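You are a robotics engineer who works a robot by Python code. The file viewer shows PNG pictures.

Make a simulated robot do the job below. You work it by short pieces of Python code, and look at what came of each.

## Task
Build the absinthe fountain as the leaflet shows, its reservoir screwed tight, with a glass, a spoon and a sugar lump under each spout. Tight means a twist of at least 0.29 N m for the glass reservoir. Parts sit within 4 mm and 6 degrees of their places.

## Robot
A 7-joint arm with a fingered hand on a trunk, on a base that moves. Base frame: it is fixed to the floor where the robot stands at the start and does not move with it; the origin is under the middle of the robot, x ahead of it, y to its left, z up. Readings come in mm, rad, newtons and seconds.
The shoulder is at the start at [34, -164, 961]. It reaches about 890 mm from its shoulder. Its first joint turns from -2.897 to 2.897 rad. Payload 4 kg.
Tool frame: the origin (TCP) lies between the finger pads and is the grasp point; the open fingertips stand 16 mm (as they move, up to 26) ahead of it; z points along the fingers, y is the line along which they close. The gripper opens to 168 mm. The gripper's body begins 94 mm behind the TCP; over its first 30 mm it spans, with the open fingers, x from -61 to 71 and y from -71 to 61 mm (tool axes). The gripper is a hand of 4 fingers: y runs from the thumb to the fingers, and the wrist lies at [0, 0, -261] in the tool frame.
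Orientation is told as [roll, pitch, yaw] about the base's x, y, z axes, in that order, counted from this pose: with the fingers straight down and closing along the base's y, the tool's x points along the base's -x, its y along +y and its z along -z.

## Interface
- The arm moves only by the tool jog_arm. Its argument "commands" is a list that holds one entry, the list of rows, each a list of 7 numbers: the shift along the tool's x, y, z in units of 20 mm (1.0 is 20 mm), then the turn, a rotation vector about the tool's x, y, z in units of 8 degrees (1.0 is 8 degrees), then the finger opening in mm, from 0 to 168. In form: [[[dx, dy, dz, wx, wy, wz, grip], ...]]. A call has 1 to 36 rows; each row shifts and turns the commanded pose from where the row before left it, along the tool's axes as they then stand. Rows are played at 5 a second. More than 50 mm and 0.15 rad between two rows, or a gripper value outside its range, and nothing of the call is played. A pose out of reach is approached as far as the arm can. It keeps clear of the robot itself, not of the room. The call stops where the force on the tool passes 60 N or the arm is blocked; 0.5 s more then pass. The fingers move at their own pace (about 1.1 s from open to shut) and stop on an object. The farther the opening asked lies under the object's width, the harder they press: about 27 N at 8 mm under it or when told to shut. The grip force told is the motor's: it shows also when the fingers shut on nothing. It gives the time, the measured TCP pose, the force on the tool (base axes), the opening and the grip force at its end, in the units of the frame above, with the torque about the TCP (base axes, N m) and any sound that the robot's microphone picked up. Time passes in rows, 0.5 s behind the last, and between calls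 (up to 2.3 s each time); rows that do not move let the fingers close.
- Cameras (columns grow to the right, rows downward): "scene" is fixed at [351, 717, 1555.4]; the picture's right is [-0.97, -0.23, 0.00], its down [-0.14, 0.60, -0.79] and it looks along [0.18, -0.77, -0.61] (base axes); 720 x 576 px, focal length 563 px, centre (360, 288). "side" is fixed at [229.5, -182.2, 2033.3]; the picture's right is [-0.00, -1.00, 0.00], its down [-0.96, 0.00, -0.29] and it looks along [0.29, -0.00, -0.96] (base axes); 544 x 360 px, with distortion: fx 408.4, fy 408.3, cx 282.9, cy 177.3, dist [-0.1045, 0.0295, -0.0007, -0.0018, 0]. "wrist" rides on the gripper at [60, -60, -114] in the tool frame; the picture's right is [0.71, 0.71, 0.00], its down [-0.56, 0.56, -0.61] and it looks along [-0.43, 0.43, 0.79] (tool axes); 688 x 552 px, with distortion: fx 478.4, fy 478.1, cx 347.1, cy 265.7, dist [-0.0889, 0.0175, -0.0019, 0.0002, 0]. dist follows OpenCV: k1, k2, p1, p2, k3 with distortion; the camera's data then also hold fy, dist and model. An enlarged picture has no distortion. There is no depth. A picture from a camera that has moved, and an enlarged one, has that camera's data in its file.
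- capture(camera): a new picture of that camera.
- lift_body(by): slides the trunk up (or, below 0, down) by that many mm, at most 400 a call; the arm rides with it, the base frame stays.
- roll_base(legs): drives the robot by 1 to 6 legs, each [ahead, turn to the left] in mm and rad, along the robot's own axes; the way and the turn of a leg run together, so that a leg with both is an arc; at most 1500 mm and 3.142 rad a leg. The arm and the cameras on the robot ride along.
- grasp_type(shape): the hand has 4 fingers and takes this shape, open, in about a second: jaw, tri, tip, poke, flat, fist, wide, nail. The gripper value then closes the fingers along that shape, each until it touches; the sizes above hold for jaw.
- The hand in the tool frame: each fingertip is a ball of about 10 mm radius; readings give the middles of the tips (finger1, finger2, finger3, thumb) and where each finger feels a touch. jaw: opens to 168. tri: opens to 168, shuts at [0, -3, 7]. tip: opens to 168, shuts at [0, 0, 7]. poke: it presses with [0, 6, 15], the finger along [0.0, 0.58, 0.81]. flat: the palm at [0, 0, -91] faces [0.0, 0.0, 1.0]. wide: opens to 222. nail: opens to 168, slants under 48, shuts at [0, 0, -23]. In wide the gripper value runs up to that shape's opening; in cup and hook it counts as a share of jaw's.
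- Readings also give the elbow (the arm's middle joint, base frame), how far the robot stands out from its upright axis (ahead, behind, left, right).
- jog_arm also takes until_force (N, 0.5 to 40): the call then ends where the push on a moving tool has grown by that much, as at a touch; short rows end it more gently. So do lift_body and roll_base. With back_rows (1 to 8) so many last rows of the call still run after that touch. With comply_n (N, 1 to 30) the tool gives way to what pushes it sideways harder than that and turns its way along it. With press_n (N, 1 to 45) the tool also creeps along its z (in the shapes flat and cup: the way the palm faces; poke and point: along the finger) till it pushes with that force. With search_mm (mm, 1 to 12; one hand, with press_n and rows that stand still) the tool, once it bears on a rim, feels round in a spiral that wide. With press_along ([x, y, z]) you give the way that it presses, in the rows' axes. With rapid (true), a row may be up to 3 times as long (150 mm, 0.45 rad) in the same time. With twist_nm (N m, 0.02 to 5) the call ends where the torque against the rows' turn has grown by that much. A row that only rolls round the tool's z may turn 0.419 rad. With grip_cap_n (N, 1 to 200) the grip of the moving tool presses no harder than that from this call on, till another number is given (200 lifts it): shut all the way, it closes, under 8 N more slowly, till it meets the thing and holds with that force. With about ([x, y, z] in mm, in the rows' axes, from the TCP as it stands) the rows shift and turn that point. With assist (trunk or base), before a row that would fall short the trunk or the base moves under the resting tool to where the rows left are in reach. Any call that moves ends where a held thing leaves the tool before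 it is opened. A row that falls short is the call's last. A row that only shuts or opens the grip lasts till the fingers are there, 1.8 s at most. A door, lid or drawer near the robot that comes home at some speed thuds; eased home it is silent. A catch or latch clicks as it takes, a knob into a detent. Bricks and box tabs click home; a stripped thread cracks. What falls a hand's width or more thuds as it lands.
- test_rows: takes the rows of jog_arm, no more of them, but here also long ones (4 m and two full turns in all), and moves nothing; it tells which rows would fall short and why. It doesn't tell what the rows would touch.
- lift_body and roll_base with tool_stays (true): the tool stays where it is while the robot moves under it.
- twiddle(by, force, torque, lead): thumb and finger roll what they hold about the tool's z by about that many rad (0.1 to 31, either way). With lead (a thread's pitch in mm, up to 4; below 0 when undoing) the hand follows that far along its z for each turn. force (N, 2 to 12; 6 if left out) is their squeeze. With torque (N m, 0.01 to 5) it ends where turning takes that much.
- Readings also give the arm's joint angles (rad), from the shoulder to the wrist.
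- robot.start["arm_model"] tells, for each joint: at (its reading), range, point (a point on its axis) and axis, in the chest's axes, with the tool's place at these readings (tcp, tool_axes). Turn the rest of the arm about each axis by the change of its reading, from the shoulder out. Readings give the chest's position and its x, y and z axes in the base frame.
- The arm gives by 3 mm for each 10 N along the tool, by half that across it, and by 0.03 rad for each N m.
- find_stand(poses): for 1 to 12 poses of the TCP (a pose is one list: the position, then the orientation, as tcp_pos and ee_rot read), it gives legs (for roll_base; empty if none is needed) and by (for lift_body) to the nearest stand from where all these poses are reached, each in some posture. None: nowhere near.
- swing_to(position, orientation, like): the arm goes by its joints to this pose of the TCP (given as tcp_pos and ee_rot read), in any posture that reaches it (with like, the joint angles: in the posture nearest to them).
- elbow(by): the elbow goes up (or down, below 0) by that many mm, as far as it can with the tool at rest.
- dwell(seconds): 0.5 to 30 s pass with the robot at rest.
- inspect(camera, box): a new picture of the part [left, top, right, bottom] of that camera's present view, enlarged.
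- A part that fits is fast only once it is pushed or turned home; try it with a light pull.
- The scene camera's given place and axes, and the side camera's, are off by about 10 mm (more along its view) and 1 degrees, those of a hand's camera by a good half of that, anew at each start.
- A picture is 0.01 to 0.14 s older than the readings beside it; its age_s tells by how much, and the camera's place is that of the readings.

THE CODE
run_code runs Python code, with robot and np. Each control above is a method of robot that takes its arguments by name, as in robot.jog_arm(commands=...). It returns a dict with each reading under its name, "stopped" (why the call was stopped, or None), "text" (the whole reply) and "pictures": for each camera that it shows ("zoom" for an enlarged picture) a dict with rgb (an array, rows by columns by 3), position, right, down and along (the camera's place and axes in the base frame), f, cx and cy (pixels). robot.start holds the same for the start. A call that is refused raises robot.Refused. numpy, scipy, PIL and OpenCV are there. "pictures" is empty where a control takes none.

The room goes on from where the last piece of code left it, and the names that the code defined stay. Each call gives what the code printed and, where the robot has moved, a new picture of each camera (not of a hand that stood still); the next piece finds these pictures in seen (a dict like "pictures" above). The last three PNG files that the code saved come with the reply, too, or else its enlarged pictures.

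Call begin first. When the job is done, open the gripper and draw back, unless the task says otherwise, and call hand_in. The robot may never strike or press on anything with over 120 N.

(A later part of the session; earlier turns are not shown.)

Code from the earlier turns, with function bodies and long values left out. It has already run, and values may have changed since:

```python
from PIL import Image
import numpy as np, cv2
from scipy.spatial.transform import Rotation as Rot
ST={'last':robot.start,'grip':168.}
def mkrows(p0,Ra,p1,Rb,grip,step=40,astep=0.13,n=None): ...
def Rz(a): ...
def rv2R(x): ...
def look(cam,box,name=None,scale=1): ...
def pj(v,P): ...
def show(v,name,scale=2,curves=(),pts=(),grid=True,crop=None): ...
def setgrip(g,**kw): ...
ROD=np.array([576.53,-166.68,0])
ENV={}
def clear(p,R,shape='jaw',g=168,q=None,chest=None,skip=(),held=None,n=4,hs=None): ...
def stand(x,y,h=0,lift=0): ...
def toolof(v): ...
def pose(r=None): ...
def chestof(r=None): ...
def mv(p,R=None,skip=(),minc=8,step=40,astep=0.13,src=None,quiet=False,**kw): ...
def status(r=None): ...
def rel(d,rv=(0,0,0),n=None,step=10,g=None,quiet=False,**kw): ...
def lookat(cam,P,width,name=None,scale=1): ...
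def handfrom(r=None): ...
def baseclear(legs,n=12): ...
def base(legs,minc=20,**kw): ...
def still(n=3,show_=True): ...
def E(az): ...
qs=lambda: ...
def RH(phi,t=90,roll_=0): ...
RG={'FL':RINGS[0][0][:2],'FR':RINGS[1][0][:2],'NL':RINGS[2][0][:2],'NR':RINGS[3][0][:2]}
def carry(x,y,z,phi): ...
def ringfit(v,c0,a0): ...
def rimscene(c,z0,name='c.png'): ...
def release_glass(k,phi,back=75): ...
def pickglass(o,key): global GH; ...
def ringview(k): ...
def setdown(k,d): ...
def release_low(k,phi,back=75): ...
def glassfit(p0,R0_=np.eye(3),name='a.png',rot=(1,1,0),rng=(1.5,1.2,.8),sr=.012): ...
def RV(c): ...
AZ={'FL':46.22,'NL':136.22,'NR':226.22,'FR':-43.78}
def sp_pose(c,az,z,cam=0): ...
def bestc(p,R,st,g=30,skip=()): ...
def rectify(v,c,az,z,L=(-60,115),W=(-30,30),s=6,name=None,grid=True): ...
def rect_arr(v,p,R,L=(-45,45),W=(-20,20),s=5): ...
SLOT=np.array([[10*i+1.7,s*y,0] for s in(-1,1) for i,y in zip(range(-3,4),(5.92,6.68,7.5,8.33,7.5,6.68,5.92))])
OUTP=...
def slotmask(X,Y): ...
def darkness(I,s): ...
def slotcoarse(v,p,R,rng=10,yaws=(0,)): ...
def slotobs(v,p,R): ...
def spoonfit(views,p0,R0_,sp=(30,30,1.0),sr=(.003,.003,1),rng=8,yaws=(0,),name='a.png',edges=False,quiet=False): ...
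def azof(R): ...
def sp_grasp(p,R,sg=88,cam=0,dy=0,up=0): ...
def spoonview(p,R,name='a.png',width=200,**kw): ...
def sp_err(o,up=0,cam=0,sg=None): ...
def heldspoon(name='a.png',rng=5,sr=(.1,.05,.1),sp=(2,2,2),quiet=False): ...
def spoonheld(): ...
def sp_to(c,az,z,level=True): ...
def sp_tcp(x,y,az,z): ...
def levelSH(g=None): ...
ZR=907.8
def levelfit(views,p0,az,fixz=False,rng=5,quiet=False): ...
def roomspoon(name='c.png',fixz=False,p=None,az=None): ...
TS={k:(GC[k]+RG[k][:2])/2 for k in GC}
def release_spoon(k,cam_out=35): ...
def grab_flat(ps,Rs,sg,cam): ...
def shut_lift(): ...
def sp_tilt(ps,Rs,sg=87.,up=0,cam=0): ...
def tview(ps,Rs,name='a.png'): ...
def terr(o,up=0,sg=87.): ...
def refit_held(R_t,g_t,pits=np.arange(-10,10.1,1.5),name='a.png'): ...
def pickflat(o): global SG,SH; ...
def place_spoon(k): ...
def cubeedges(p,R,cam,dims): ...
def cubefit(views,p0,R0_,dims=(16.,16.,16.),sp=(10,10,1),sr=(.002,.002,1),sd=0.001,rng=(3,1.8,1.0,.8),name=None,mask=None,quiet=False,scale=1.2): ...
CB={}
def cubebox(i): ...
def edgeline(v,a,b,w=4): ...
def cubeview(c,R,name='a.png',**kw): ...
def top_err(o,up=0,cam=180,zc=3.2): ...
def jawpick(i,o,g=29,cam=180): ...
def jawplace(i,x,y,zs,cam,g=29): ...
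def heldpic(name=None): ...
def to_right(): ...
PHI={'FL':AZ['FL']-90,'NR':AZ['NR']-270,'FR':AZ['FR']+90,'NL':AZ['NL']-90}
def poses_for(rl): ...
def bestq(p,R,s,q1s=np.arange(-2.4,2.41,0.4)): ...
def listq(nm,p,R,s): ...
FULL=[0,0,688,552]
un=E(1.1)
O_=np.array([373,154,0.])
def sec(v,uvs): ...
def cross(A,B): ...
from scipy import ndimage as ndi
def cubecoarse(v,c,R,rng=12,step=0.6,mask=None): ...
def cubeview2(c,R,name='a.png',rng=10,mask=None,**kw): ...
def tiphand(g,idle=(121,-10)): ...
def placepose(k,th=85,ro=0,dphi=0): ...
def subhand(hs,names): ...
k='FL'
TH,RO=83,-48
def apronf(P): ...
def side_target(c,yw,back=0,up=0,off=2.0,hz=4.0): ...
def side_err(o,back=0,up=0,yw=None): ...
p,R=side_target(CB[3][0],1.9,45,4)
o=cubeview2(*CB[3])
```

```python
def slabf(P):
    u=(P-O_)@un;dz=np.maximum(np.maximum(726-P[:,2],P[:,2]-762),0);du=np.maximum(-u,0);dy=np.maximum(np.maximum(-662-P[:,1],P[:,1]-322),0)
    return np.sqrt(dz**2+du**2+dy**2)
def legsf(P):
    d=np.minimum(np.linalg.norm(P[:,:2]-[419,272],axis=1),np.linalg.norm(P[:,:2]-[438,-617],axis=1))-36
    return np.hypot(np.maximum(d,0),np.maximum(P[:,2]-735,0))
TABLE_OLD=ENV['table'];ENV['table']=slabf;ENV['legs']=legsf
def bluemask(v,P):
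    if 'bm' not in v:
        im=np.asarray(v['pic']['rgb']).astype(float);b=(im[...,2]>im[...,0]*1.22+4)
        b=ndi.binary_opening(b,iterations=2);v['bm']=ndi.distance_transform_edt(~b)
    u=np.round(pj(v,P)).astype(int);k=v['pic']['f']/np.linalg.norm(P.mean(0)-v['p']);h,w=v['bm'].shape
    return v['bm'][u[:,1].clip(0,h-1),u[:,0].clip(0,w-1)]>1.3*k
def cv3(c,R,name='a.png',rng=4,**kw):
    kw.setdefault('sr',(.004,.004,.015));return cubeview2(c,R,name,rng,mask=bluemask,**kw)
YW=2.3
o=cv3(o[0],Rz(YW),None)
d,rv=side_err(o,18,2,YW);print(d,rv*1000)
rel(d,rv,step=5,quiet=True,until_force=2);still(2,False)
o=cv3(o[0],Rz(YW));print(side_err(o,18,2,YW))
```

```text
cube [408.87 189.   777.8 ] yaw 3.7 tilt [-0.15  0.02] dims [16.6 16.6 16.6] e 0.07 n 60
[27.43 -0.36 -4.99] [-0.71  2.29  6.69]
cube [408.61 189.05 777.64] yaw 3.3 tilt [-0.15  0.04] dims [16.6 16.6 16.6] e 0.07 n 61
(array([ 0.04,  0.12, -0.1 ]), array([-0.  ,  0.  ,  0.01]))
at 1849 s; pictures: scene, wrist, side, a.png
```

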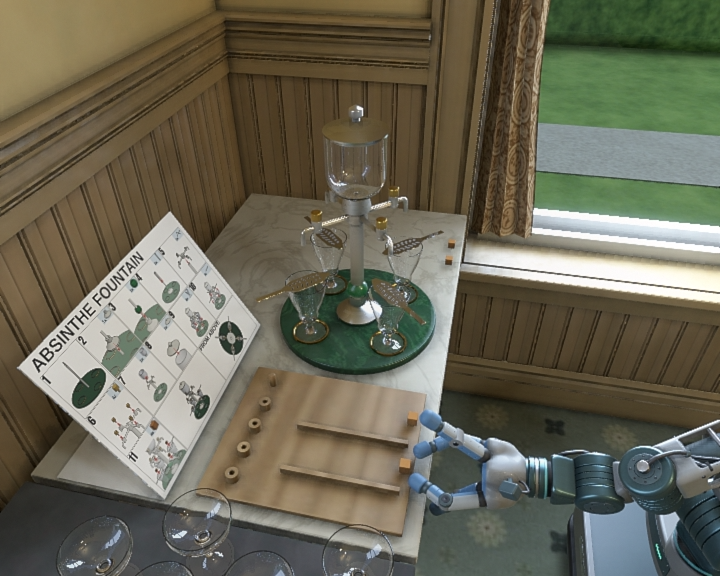

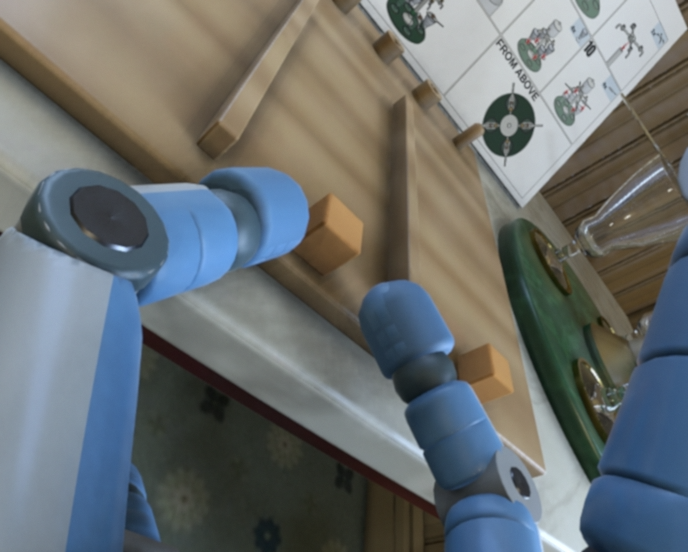

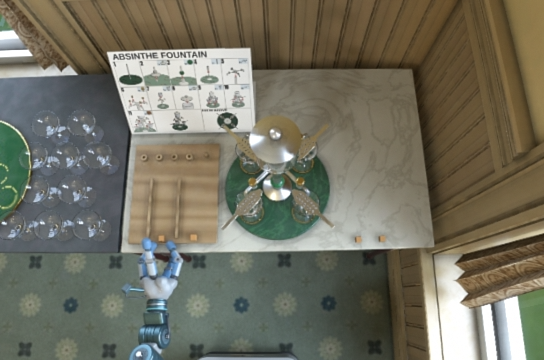

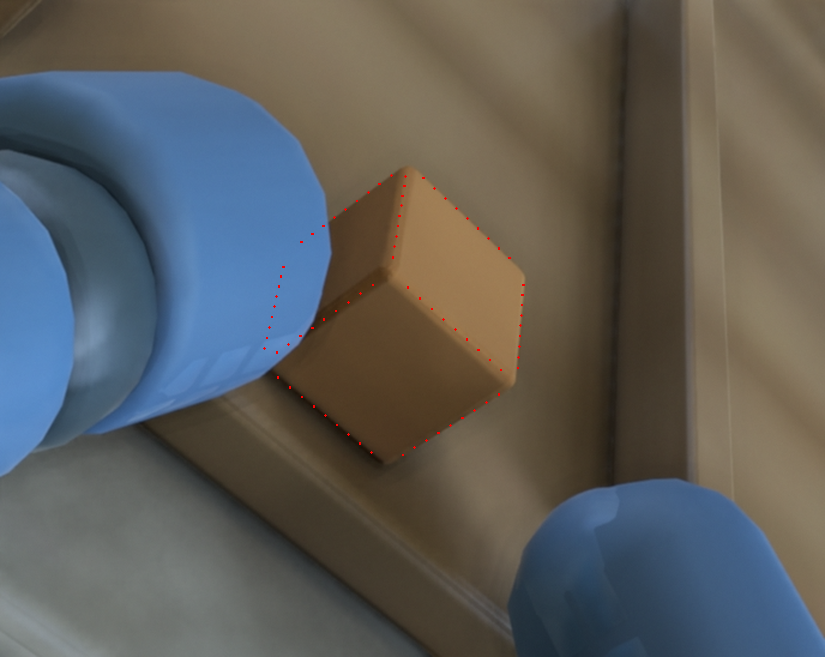

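```python
d,rv=side_err(o,0,0.6,YW+0.4);print(d,rv*1000)
rel(d,rv,step=2.5,quiet=True,until_force=1.5);still(3)
o=cv3(o[0],Rz(YW));print(side_err(o,0,0.6,YW+0.4))
print('in tool',o[3].T@(o[0]-o[2]),ST['last']['fingertips'])
```

```text
[18.03  0.78 -1.5 ] [-1.91  1.61 14.09]
t 1851.9 p [402.63 189.58 784.1 ] z [ 0.99  0.05 -0.12] F [0.12, 0.04, 0.02] M [0.03, 0.0, -0.02] w 28.1 gf 0.0 q [-1.    0.62 -0.11  2.27  0.38 -0.44  1.73] 
cube [408.77 189.47 778.11] yaw 3.3 tilt [-0.18  0.04] dims [16.6 16.6 16.6] e 0.08 n 77
(array([-1.48, -0.26,  0.56]), array([-0.,  0., -0.]))
in tool [-3.96  0.    7.99] [[123.9, -0.7, -13.1], [-0.3, 24.0, 7.4], [-123.4, 0.5, -12.7], [-0.4, -24.5, 6.2]]
at 1852 s; pictures: scene, wrist, side, a.png
```

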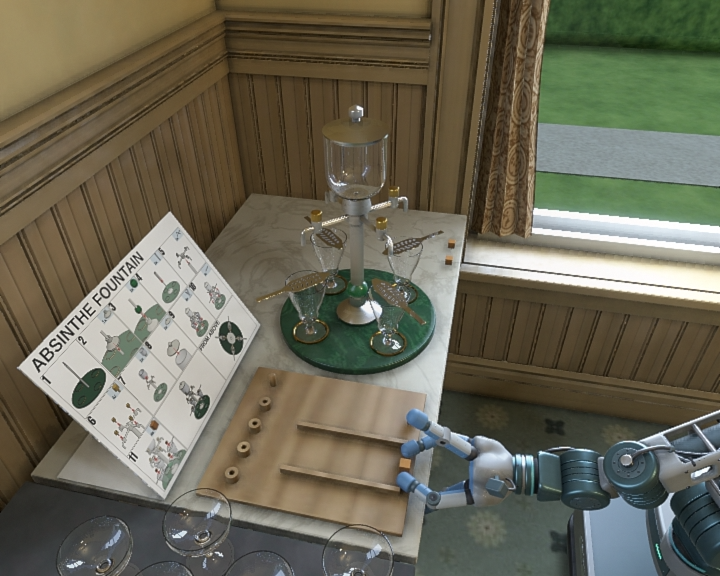

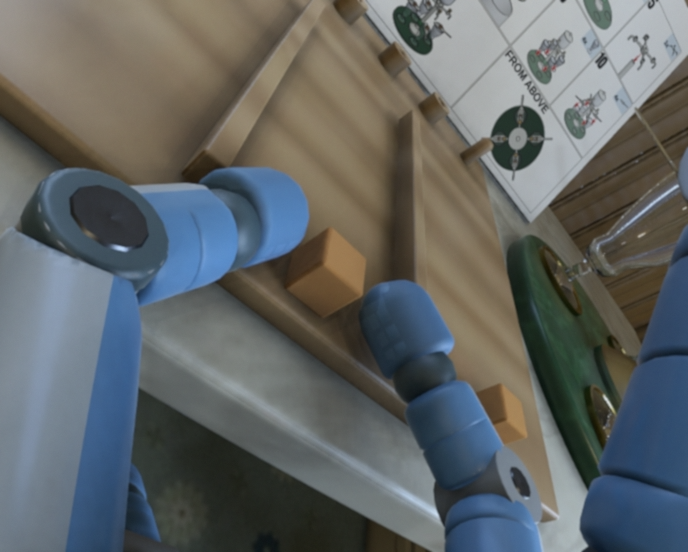

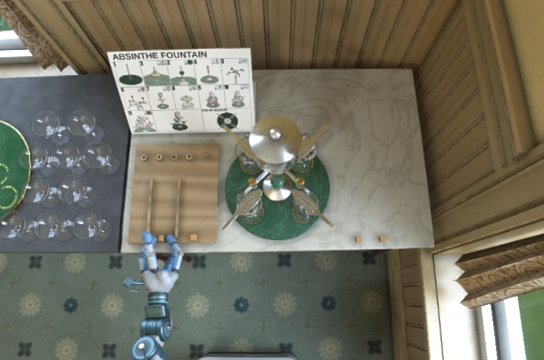

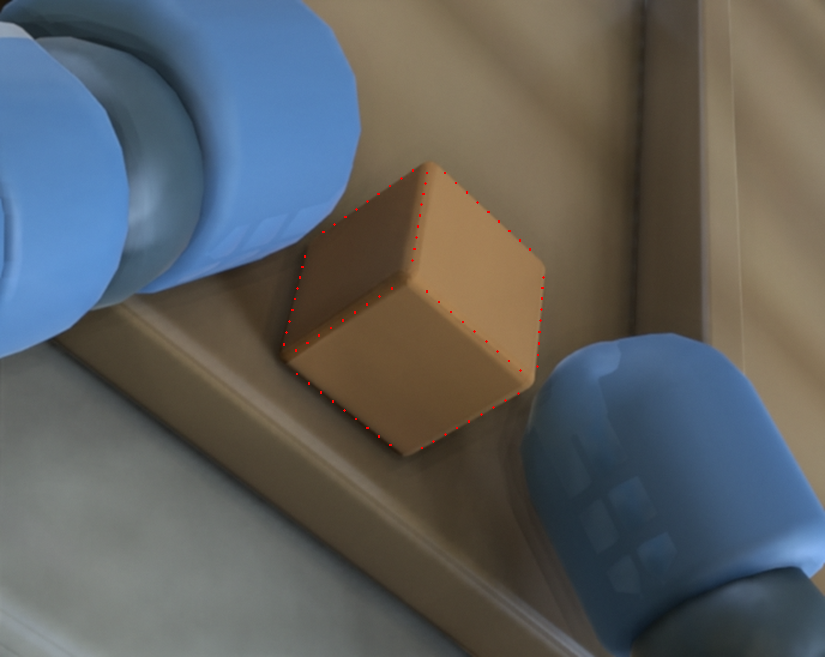

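```python
def inhand(name='a.png',g=None):
    pt,Rt=pose();g=g or ST['LH']
    v=lookat('wrist',pt+Rt@g[0],75);pt,Rt=toolof(v)
    c1=cubecoarse(v,pt+Rt@g[0],Rt@g[1],2.4,0.4,mask=bluemask)
    c,R=cubefit([v],c1,Rt@g[1],name=name,mask=bluemask,sp=(1.5,1.5,1.5),sr=(.05,.05,.05),quiet=True)
    h=(Rt.T@(c-pt),Rt.T@R);print('lump in tool',h[0],'rot vs ref (deg)',Rot.from_matrix(h[1]@g[1].T).as_rotvec()*57.3,'world tilt',R[:2,2]*57.3,'yaw-phi %.1f'%(azof(R)-np.degrees(np.arctan2(Rt[1,2],Rt[0,2]))))
    return h
ST['LH']=(o[3].T@(o[0]-o[2]),o[3].T@o[1])
setgrip(0,grip_cap_n=1.5);still(6);print(ST['last']['fingertips'])
h=inhand('b.png')
rel([0,0,8],step=2,quiet=True,until_force=2);still(3)
h=inhand('a.png')
robot.dwell(seconds=5);still(1,False)
h=inhand(None)
```

```text
t 1854.6 p [402.63 189.58 784.1 ] z [ 0.99  0.05 -0.12] F [-0.12, 0.0, 0.08] M [0.0, -0.01, -0.04] w 13.3 gf 1.9 q [-1.    0.62 -0.11  2.27  0.38 -0.44  1.73] 
    touch : [None, [-0.4, 9.0, 7.1], None, [-0.4, -8.8, 7.4]]
[[118.6, 0.0, -9.0], [0.4, 16.8, 7.1], [-119.2, 0.0, -8.3], [0.3, -17.1, 7.5]]
lump in tool [-4.61  0.78  8.94] rot vs ref (deg) [ 1.37  3.1  -0.13] world tilt [-3.2  -0.21] yaw-phi 2.0
t 1856.5 p [403.23 189.78 791.9 ] z [ 0.99  0.05 -0.12] F [-0.08, 0.16, 0.09] M [0.03, 0.01, -0.02] w 13.3 gf 1.6 q [-1.    0.61 -0.12  2.26  0.37 -0.41  1.72] 
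    touch : [None, [-0.4, 9.8, 7.3], None, [0.1, -9.2, 6.6]]
lump in tool [-4.7   0.79  9.01] rot vs ref (deg) [ 1.45  3.   -0.64] world tilt [-3.16  0.31] yaw-phi 2.1
lump in tool [-4.67  0.78  8.97] rot vs ref (deg) [ 1.43  3.01 -0.49] world tilt [-3.16  0.15] yaw-phi 2.1
at 1862 s; pictures: scene, wrist, side, b.png, a.png
```

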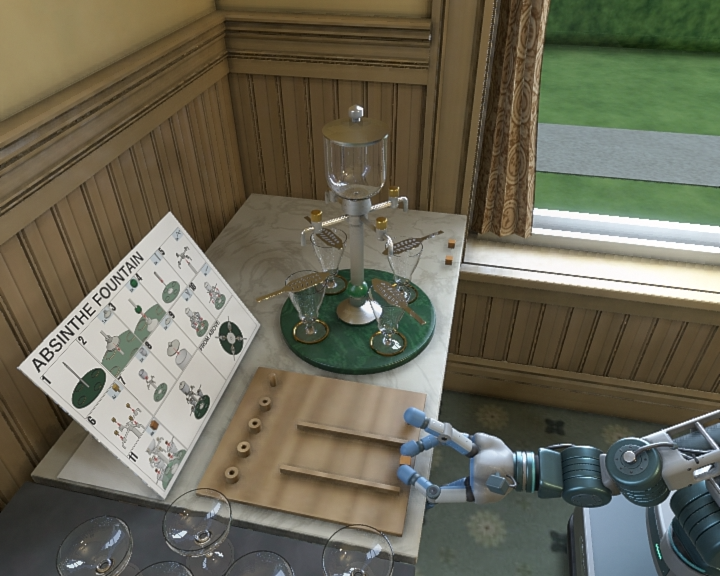

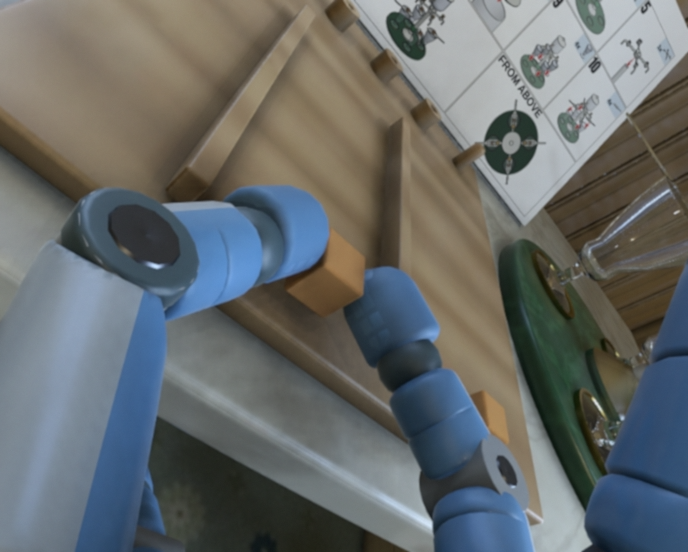

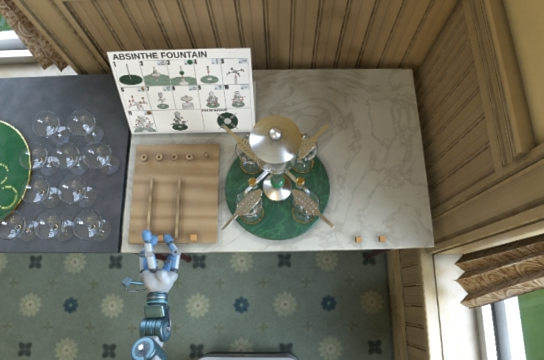

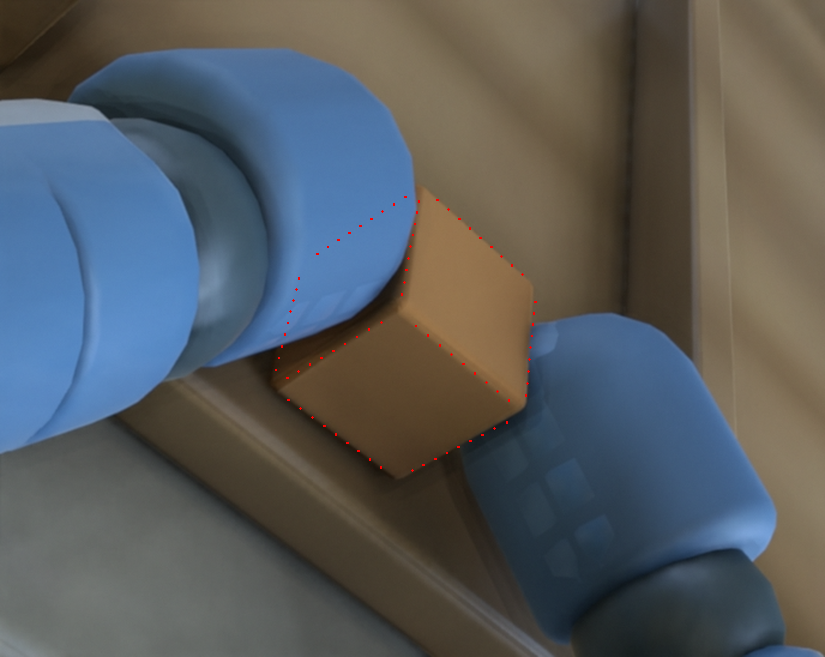

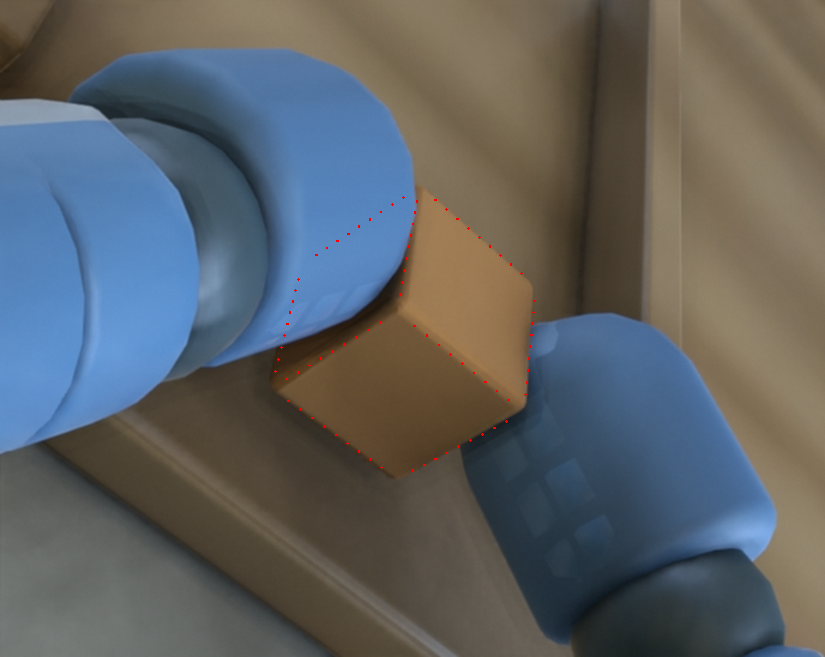

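```python
ST['LH0']=h;ENV.pop('cube3',None);ST['held']=np.array([[*ST['LH'][0],10.]])
def held_ok():
    t=ST['last'].get('touch');assert t and t[1] is not None and t[3] is not None,'lump not felt'
    assert t[0] is None and t[2] is None,'idle finger touches'
rel([-55,-2,4],step=8,quiet=True);held_ok()
p,R=pose()
mv([345,187,860],step=15,minc=10,quiet=True);held_ok()
mv([370,187,960],step=20,minc=10);held_ok()
print(baseclear([[160,0]]))
k='FL';s=stand(-96,-38,0.3,chestof()[0][2]-1041)
def place_target(k,back=0,up=0):
    R=RH(PHI[k],TH,RO);return np.r_[TS[k][:2],917.8+up]-R@ST['LH'][0]-E(PHI[k])*back,R
for b in (0,80,160): listq('b%d'%b,*place_target(k,b,5),s)
```

```text
t 1866.7 p [370.23 187.65 960.  ] z [ 0.99  0.05 -0.12] F [-0.2, 0.4, -0.6] M [0.01, -0.01, 0.02] w 13.3 gf 1.6 q [-1.01  0.58 -0.32  1.83  0.39  0.18  1.5 ] 
    touch : [None, [0.0, 9.0, 7.5], None, [0.0, -9.3, 7.2]]
   clr [(34.3, 'table', 'f3t', 0.33), (54.9, 'board', 'f3t', 0.44)]
([(55.2, 'rail2', 'f3t'), (60.4, 'board', 'f3t'), (66.6, 'rail1', 'f3t')], array([-95.45, -37.41, 677.9 ]), np.float64(0.27468094802163545))
b0 -1.2:0.49(q4) -0.9:0.52(q5) -0.6:0.40(q5) -0.3:0.25(q5) -0.0:0.10(q5)
b80 -1.5:0.44(q5) -1.2:0.42(q5) -0.9:0.32(q5) -0.6:0.17(q5)
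b160 -1.5:0.29(q5) -1.2:0.21(q5) -0.9:0.07(q5)
at 1867 s; pictures: scene, wrist, side
```

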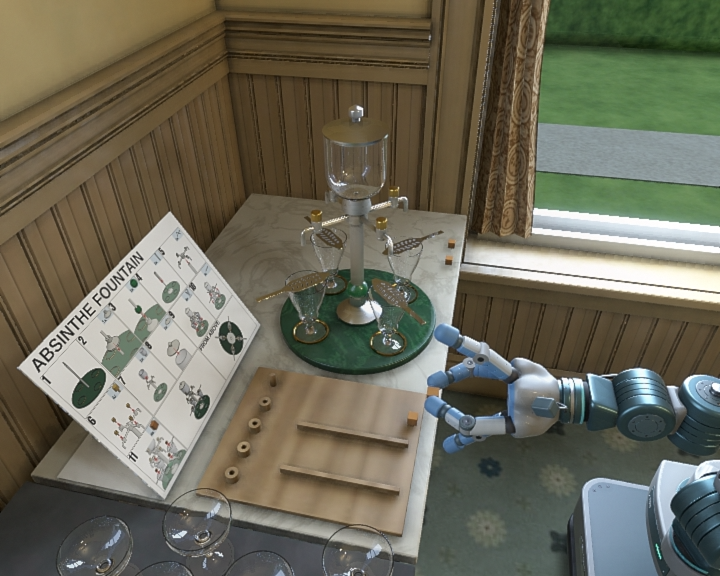

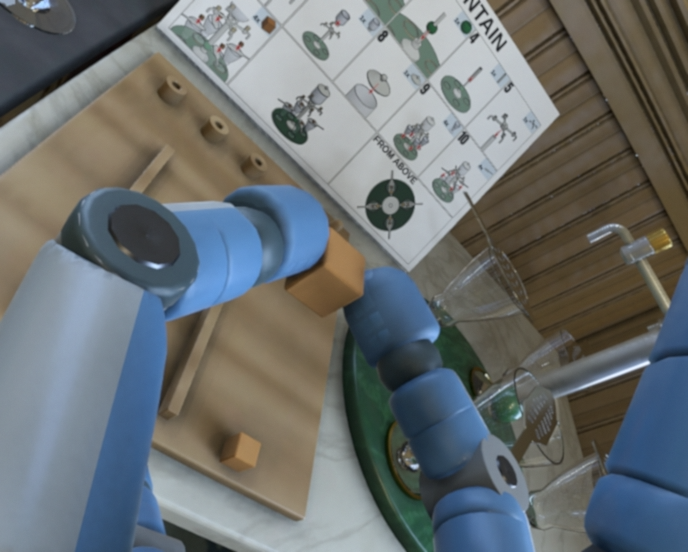

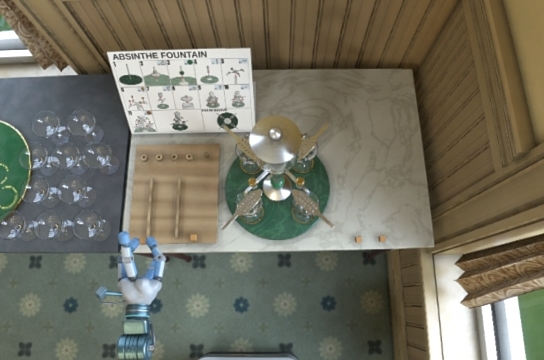

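```python
v=look('wrist',[150,0,330,110]);show(v,'a.png',1.2)
base([[160,0]]);still(1,False);held_ok();status()
p,R=place_target('FL',150,22)
mv([535,110,950],RH(-20,TH,RO),step=20,astep=0.08,minc=20,quiet=True);held_ok()
mv(p,R,step=20,astep=0.08,minc=20);held_ok()
print(chestof()[0])
```

```text
baseclear ([(55.2, 'rail2', 'f3t'), (60.4, 'board', 'f3t'), (66.6, 'rail1', 'f3t')], array([-95.45, -37.41, 677.9 ]), np.float64(0.27468094802163545))
base [-97.3, -38.1, 0.009] None [649.0, 256.0, 304.0, 267.0]
t 1868.5 p [529.63 189.11 959.2 ] z [ 0.99  0.05 -0.12] F [0.18, -0.39, -0.14] M [-0.03, -0.06, -0.01] w 13.3 gf 1.7 q [-1.01  0.58 -0.32  1.84  0.39  0.17  1.5 ] 
    touch : [None, [0.7, 8.8, 7.5], None, [0.0, -9.5, 7.5]]
t 1872.0 p [541.99  25.12 944.5 ] z [ 0.71 -0.69 -0.12] F [0.3, -1.0, 0.2] M [-0.01, 0.0, 0.0] w 13.3 gf 1.3 q [-1.09  0.58  0.22  1.29  1.29  0.14  1.46] 
    touch : [None, [0.1, 7.9, 7.2], None, [0.0, -8.8, 7.2]]
   clr [(45.1, 'board', 'f3t', 1.0), (53.4, 'rail2', 'f3t', 0.12)]
[-95.45 -37.42 678.9 ]
at 1872 s; pictures: scene, wrist, side, a.png
```

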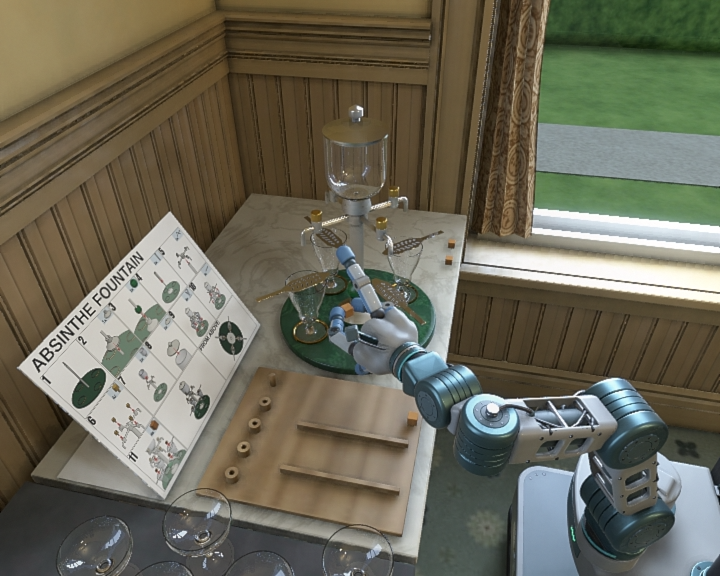

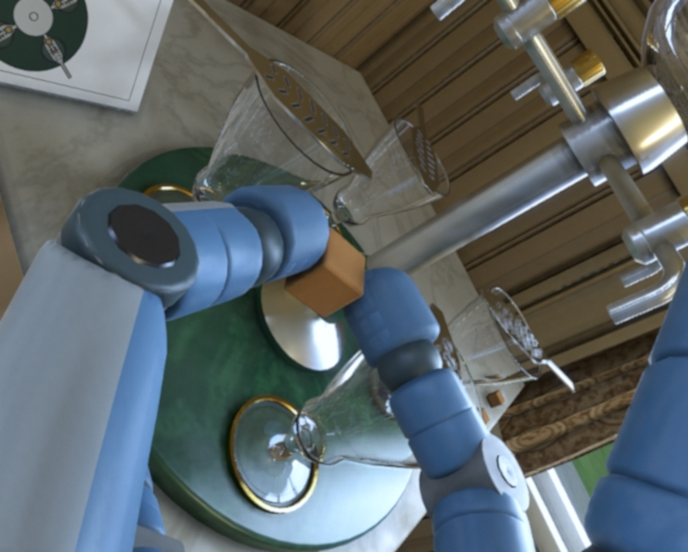

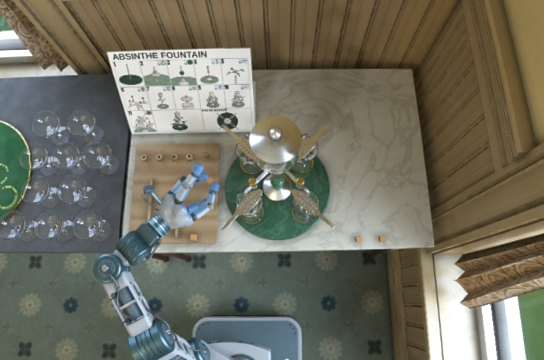

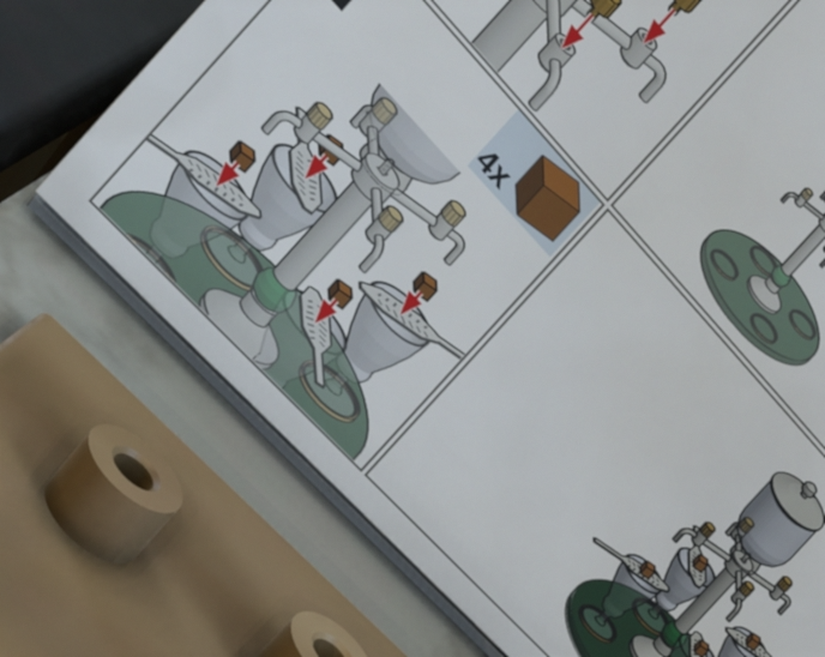

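```python
print(SLOT[:3],OUTP[:3],ZR)
SPN={'FL':(np.array([657.2,-83.7,909.5]),46.9),'FR':(np.array([659.4,-246.8,909.5]),-43.5),'NL':(np.array([494.1,-86.5,909.5]),137.0),'NR':(np.array([496.2,-249.6,909.5]),226.9)}
k='FL'
v=lookat('wrist',SPN[k][0],130);pt,Rt=toolof(v)
sp=spoonfit(v,SPN[k][0],Rz(SPN[k][1]),sp=(10,10,10),sr=(.006,.006,.01),rng=8,name='a.png')
print(pt,pose()[0])
def spoutpts(k,off=0):
    a=AZ[k];e=E(a);c=np.r_[ROD[:2],0]+off
    return [c+e*115+[0,0,993],c+e*85+[0,0,1023],c+e*85+[0,0,1053],c+e*115+[0,0,1023]]
vf=look('wrist',FULL);show(vf,'b.png',1.6,pts=spoutpts('FL')+spoutpts('NL')+[np.r_[RG['FL'][:2],778],np.r_[RG['NL'][:2],778]])
```

```text
[[-28.3   -5.92   0.  ]
 [-18.3   -6.68   0.  ]
 [ -8.3   -7.5    0.  ]] [[-52.    -5.     0.  ]
 [-49.92  -6.     0.  ]
 [-47.85  -7.     0.  ]] 907.8
spoon [657.22 -83.08 908.12] az 46.98 pitch 1.8 roll -0.1 mrad ncc 0.80 n [14] e 0.026
[541.81  24.33 944.38] [541.99  25.12 944.5 ]
at 1872 s; pictures: a.png, b.png
```

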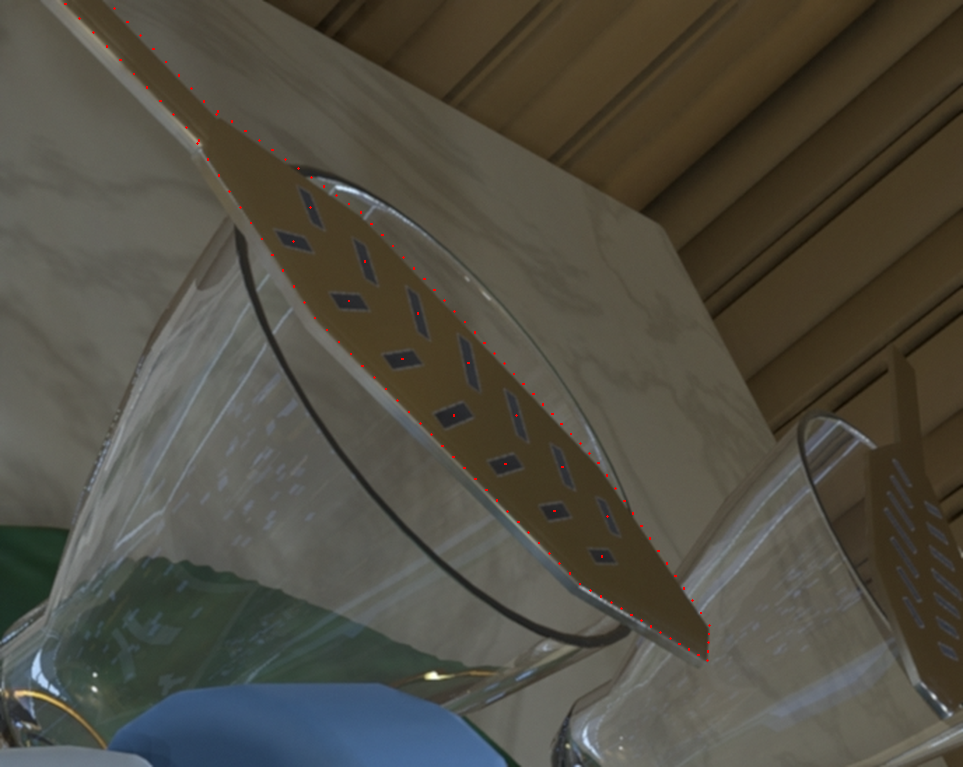

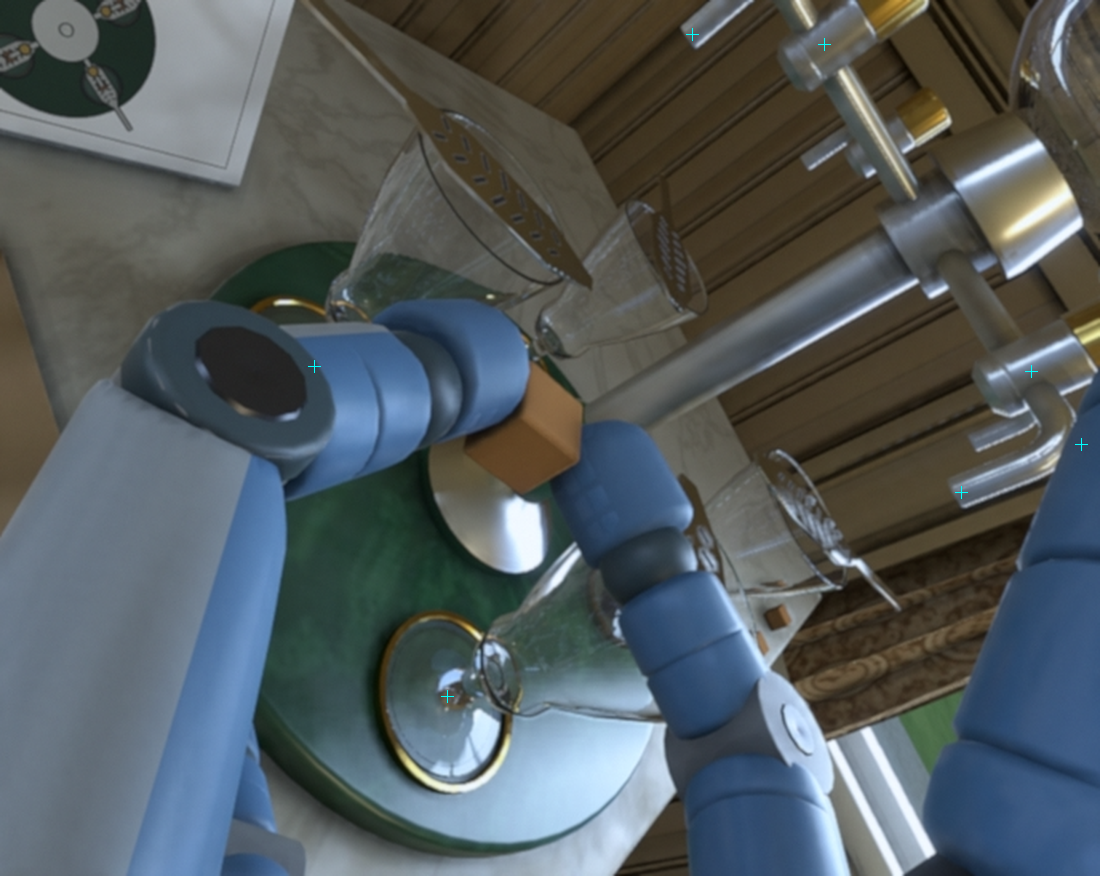

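```python
def spview(k,sp0,name='a.png',rng=3,w=120):
    v=lookat('wrist',sp0[0],w);pt,Rt=toolof(v)
    s=spoonfit(v,sp0[0],Rz(azof(sp0[1])),sp=(3,3,3),sr=(.006,.006,.01),rng=rng,name=name);ST['sv']=v;return (*s,pt,Rt)
def place_err(k,s,back=0,up=0):
    ph=PHI[k]+(azof(s[1])-SPN[k][1]+180)%360-180+0.5*(SPN[k][1]-AZ[k])-ST.get('dyaw',0)
    R=RH(ph,TH,RO);c=s[0]+np.r_[0.5*(TS[k][:2]-SPN[k][0][:2]),8.3+up]-E(ph)*back
    return c-R@ST['LH'][0]-s[2],Rot.from_matrix(R@s[3].T).as_rotvec()
def trueclear(k,s,d=0,rv=(0,0,0),n=5,skip=()):
    off=SPN[k][0]-s[0];return clear(s[2]+off+d,rv2R(np.array(rv,float))@s[3],hs=handfrom(),n=n,skip=skip)
def gorel(d,rv,step=4,**kw):
    p,R=pose();rows=mkrows(p,R,p+d,rv2R(rv)@R,ST['grip'],step,0.1)
    t=robot.test_rows(commands=[[[float(x) for x in a] for a in rows]])['text'];assert t.startswith('every'),t
    r=rel(d,rv,step=step,quiet=True,**kw);still(2,False);return r
ST['dyaw']=0.3
s=(*sp,pt,Rt);d,rv=place_err(k,s,60,6);print(d,rv*1000,trueclear(k,s,d,rv))
r=gorel(d,rv,5,until_force=2);held_ok();status()
s=spview(k,s);d,rv=place_err(k,s,60,6);print(d,rv*1000,trueclear(k,s))
print(ST['last']['fingertips'])
```

```text
[ 66.46 -60.65 -17.05] [-0.96  1.64  5.11] [(19.2, 'gFL', 'tht'), (23.6, 'plate', 'f3t'), (24.9, 'gNL', 'f2p'), (35.2, 'spFL', 'tht'), (39.6, 'table', 'f3t')]
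t 1876.7 p [608.35 -34.92 927.8 ] z [ 0.72 -0.68 -0.12] F [-0.15, 0.09, -0.2] M [-0.01, -0.02, 0.02] w 13.3 gf 1.5 q [-0.92  0.6   0.28  1.27  1.09  0.13  1.5 ] 
    touch : [None, [-0.2, 8.1, 6.7], None, [-0.4, -8.8, 6.2]]
spoon [658.35 -82.38 907.57] az 46.98 pitch 3.1 roll -0.5 mrad ncc 0.80 n [13] e 0.025
[ 0.65 -0.38  0.31] [ 2.39 -1.92  2.43] [(19.4, 'gFL', 'tht'), (23.3, 'plate', 'f3t'), (24.7, 'gNL', 'f2p'), (35.7, 'spFL', 'tht'), (39.3, 'table', 'f3t')]
[[118.6, 0.0, -9.0], [0.4, 16.8, 7.1], [-119.2, 0.0, -8.3], [0.3, -17.1, 7.5]]
at 1877 s; pictures: scene, wrist, side, a.png
```

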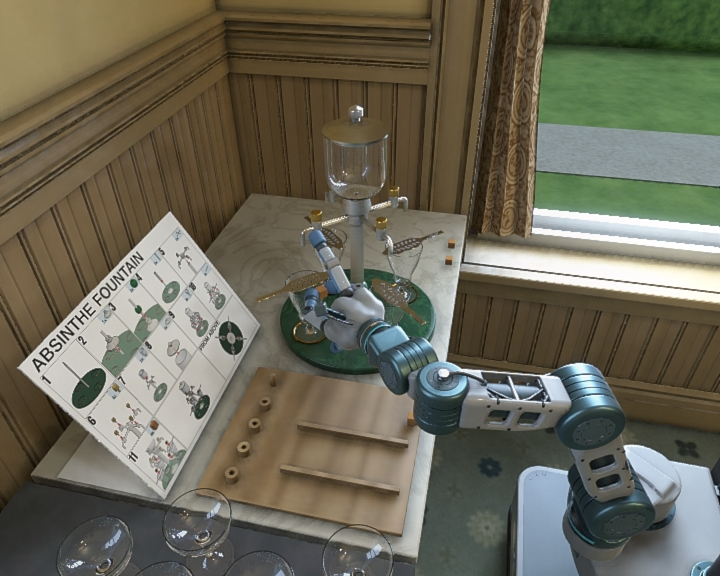

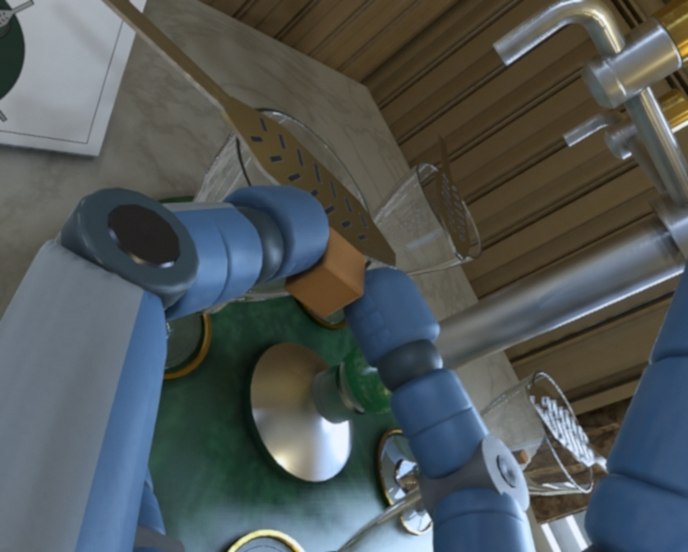

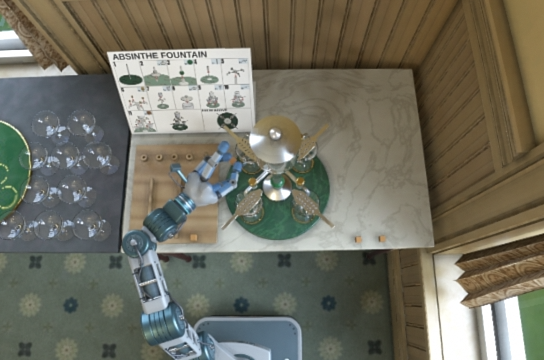

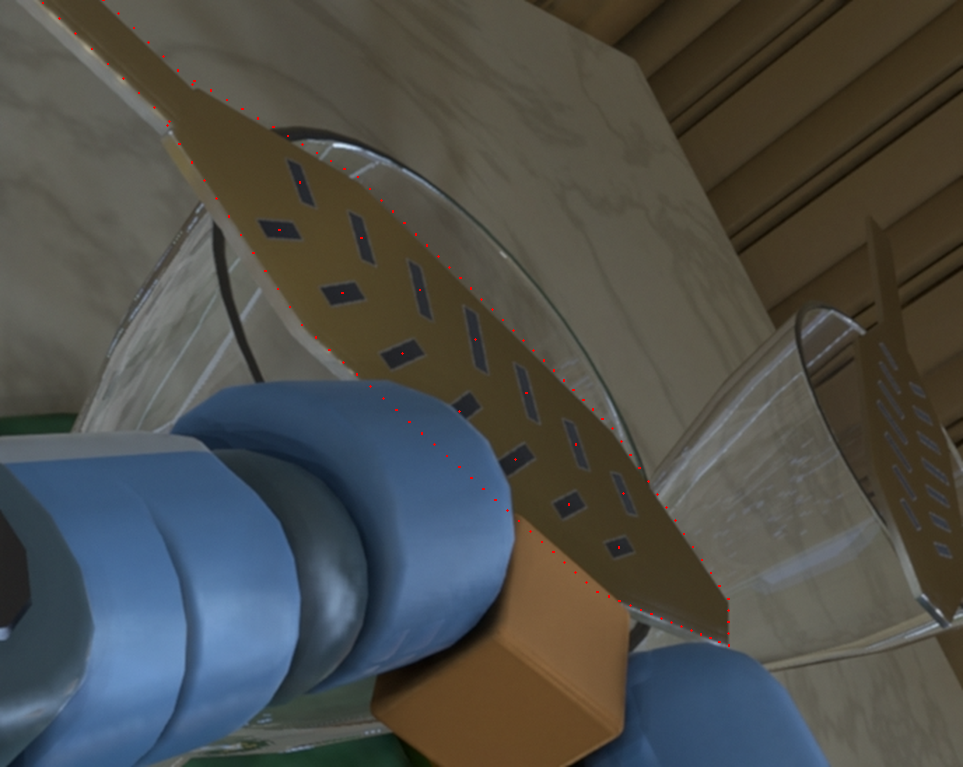

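```python
for b,u in ((40,5),(25,5),(12,5),(0,5),(0,0)):
    d,rv=place_err(k,s,b,u);print(b,u,trueclear(k,s,d,rv,n=6))
d,rv=place_err(k,s,25,5)
r=gorel(d,rv,3,until_force=1.5);held_ok();status()
def roomviews(k,name='b.png',w=330):
    c=np.r_[TS[k][:2],920];ims=[show(lookat('scene',c,w),None,1.2),show(lookat('side',c,220),None,1.2)]
    im=Image.new('RGB',(ims[0].width+ims[1].width,ims[0].height));im.paste(ims[0],(0,0));im.paste(ims[1],(ims[0].width,0));im.save(name)
roomviews(k,w=420)
v=lookat('wrist',s[0],120);pt,Rt=toolof(v);show(v,'a.png',1.4,[s[0]+OUTP@s[1].T,s[0]+SLOT@s[1].T])
print(place_err(k,(s[0],s[1],pt,Rt),25,5))
```

```text
40 5 [(8.2, 'gFL', 'tht'), (17.1, 'spFL', 'tht'), (22.6, 'plate', 'f3t'), (27.0, 'gNL', 'f2p'), (34.7, 'manifold', 'f1t'), (36.2, 'vkey0', 'f1t')]
25 5 [(7.3, 'spFL', 'tht'), (7.5, 'gFL', 'tht'), (22.6, 'plate', 'f3t'), (23.2, 'manifold', 'f1t'), (25.9, 'vkey0', 'f1t'), (28.7, 'gNL', 'palm')]
12 5 [(5.5, 'spFL', 'tht'), (7.5, 'gFL', 'tht'), (15.5, 'manifold', 'f1t'), (19.5, 'vkey0', 'f1t'), (22.6, 'plate', 'f3t'), (26.1, 'gNL', 'palm')]
0 5 [(4.6, 'gFL', 'f3t'), (5.5, 'spFL', 'tht'), (10.3, 'manifold', 'f1t'), (16.8, 'vkey0', 'f1t'), (22.6, 'plate', 'f3t'), (25.5, 'gNL', 'palm')]
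0 0 [(0.5, 'spFL', 'tht'), (2.5, 'gFL', 'tht'), (6.6, 'manifold', 'f1t'), (16.8, 'vkey0', 'f1t'), (17.6, 'plate', 'f3t'), (23.4, 'gNL', 'palm')]
t 1880.0 p [634.58 -59.99 926.4 ] z [ 0.72 -0.69 -0.12] F [-0.03, -0.01, -0.2] M [0.0, -0.04, 0.01] w 13.3 gf 1.6 q [-0.84  0.59  0.34  1.2   1.02  0.14  1.49] 
    touch : [None, [-1.1, 8.9, 7.4], None, [0.4, -8.3, 7.6]]
(array([1.6 , 1.02, 0.58]), array([ 0., -0.,  0.]))
at 1880 s; pictures: scene, wrist, side, b.png, a.png
```

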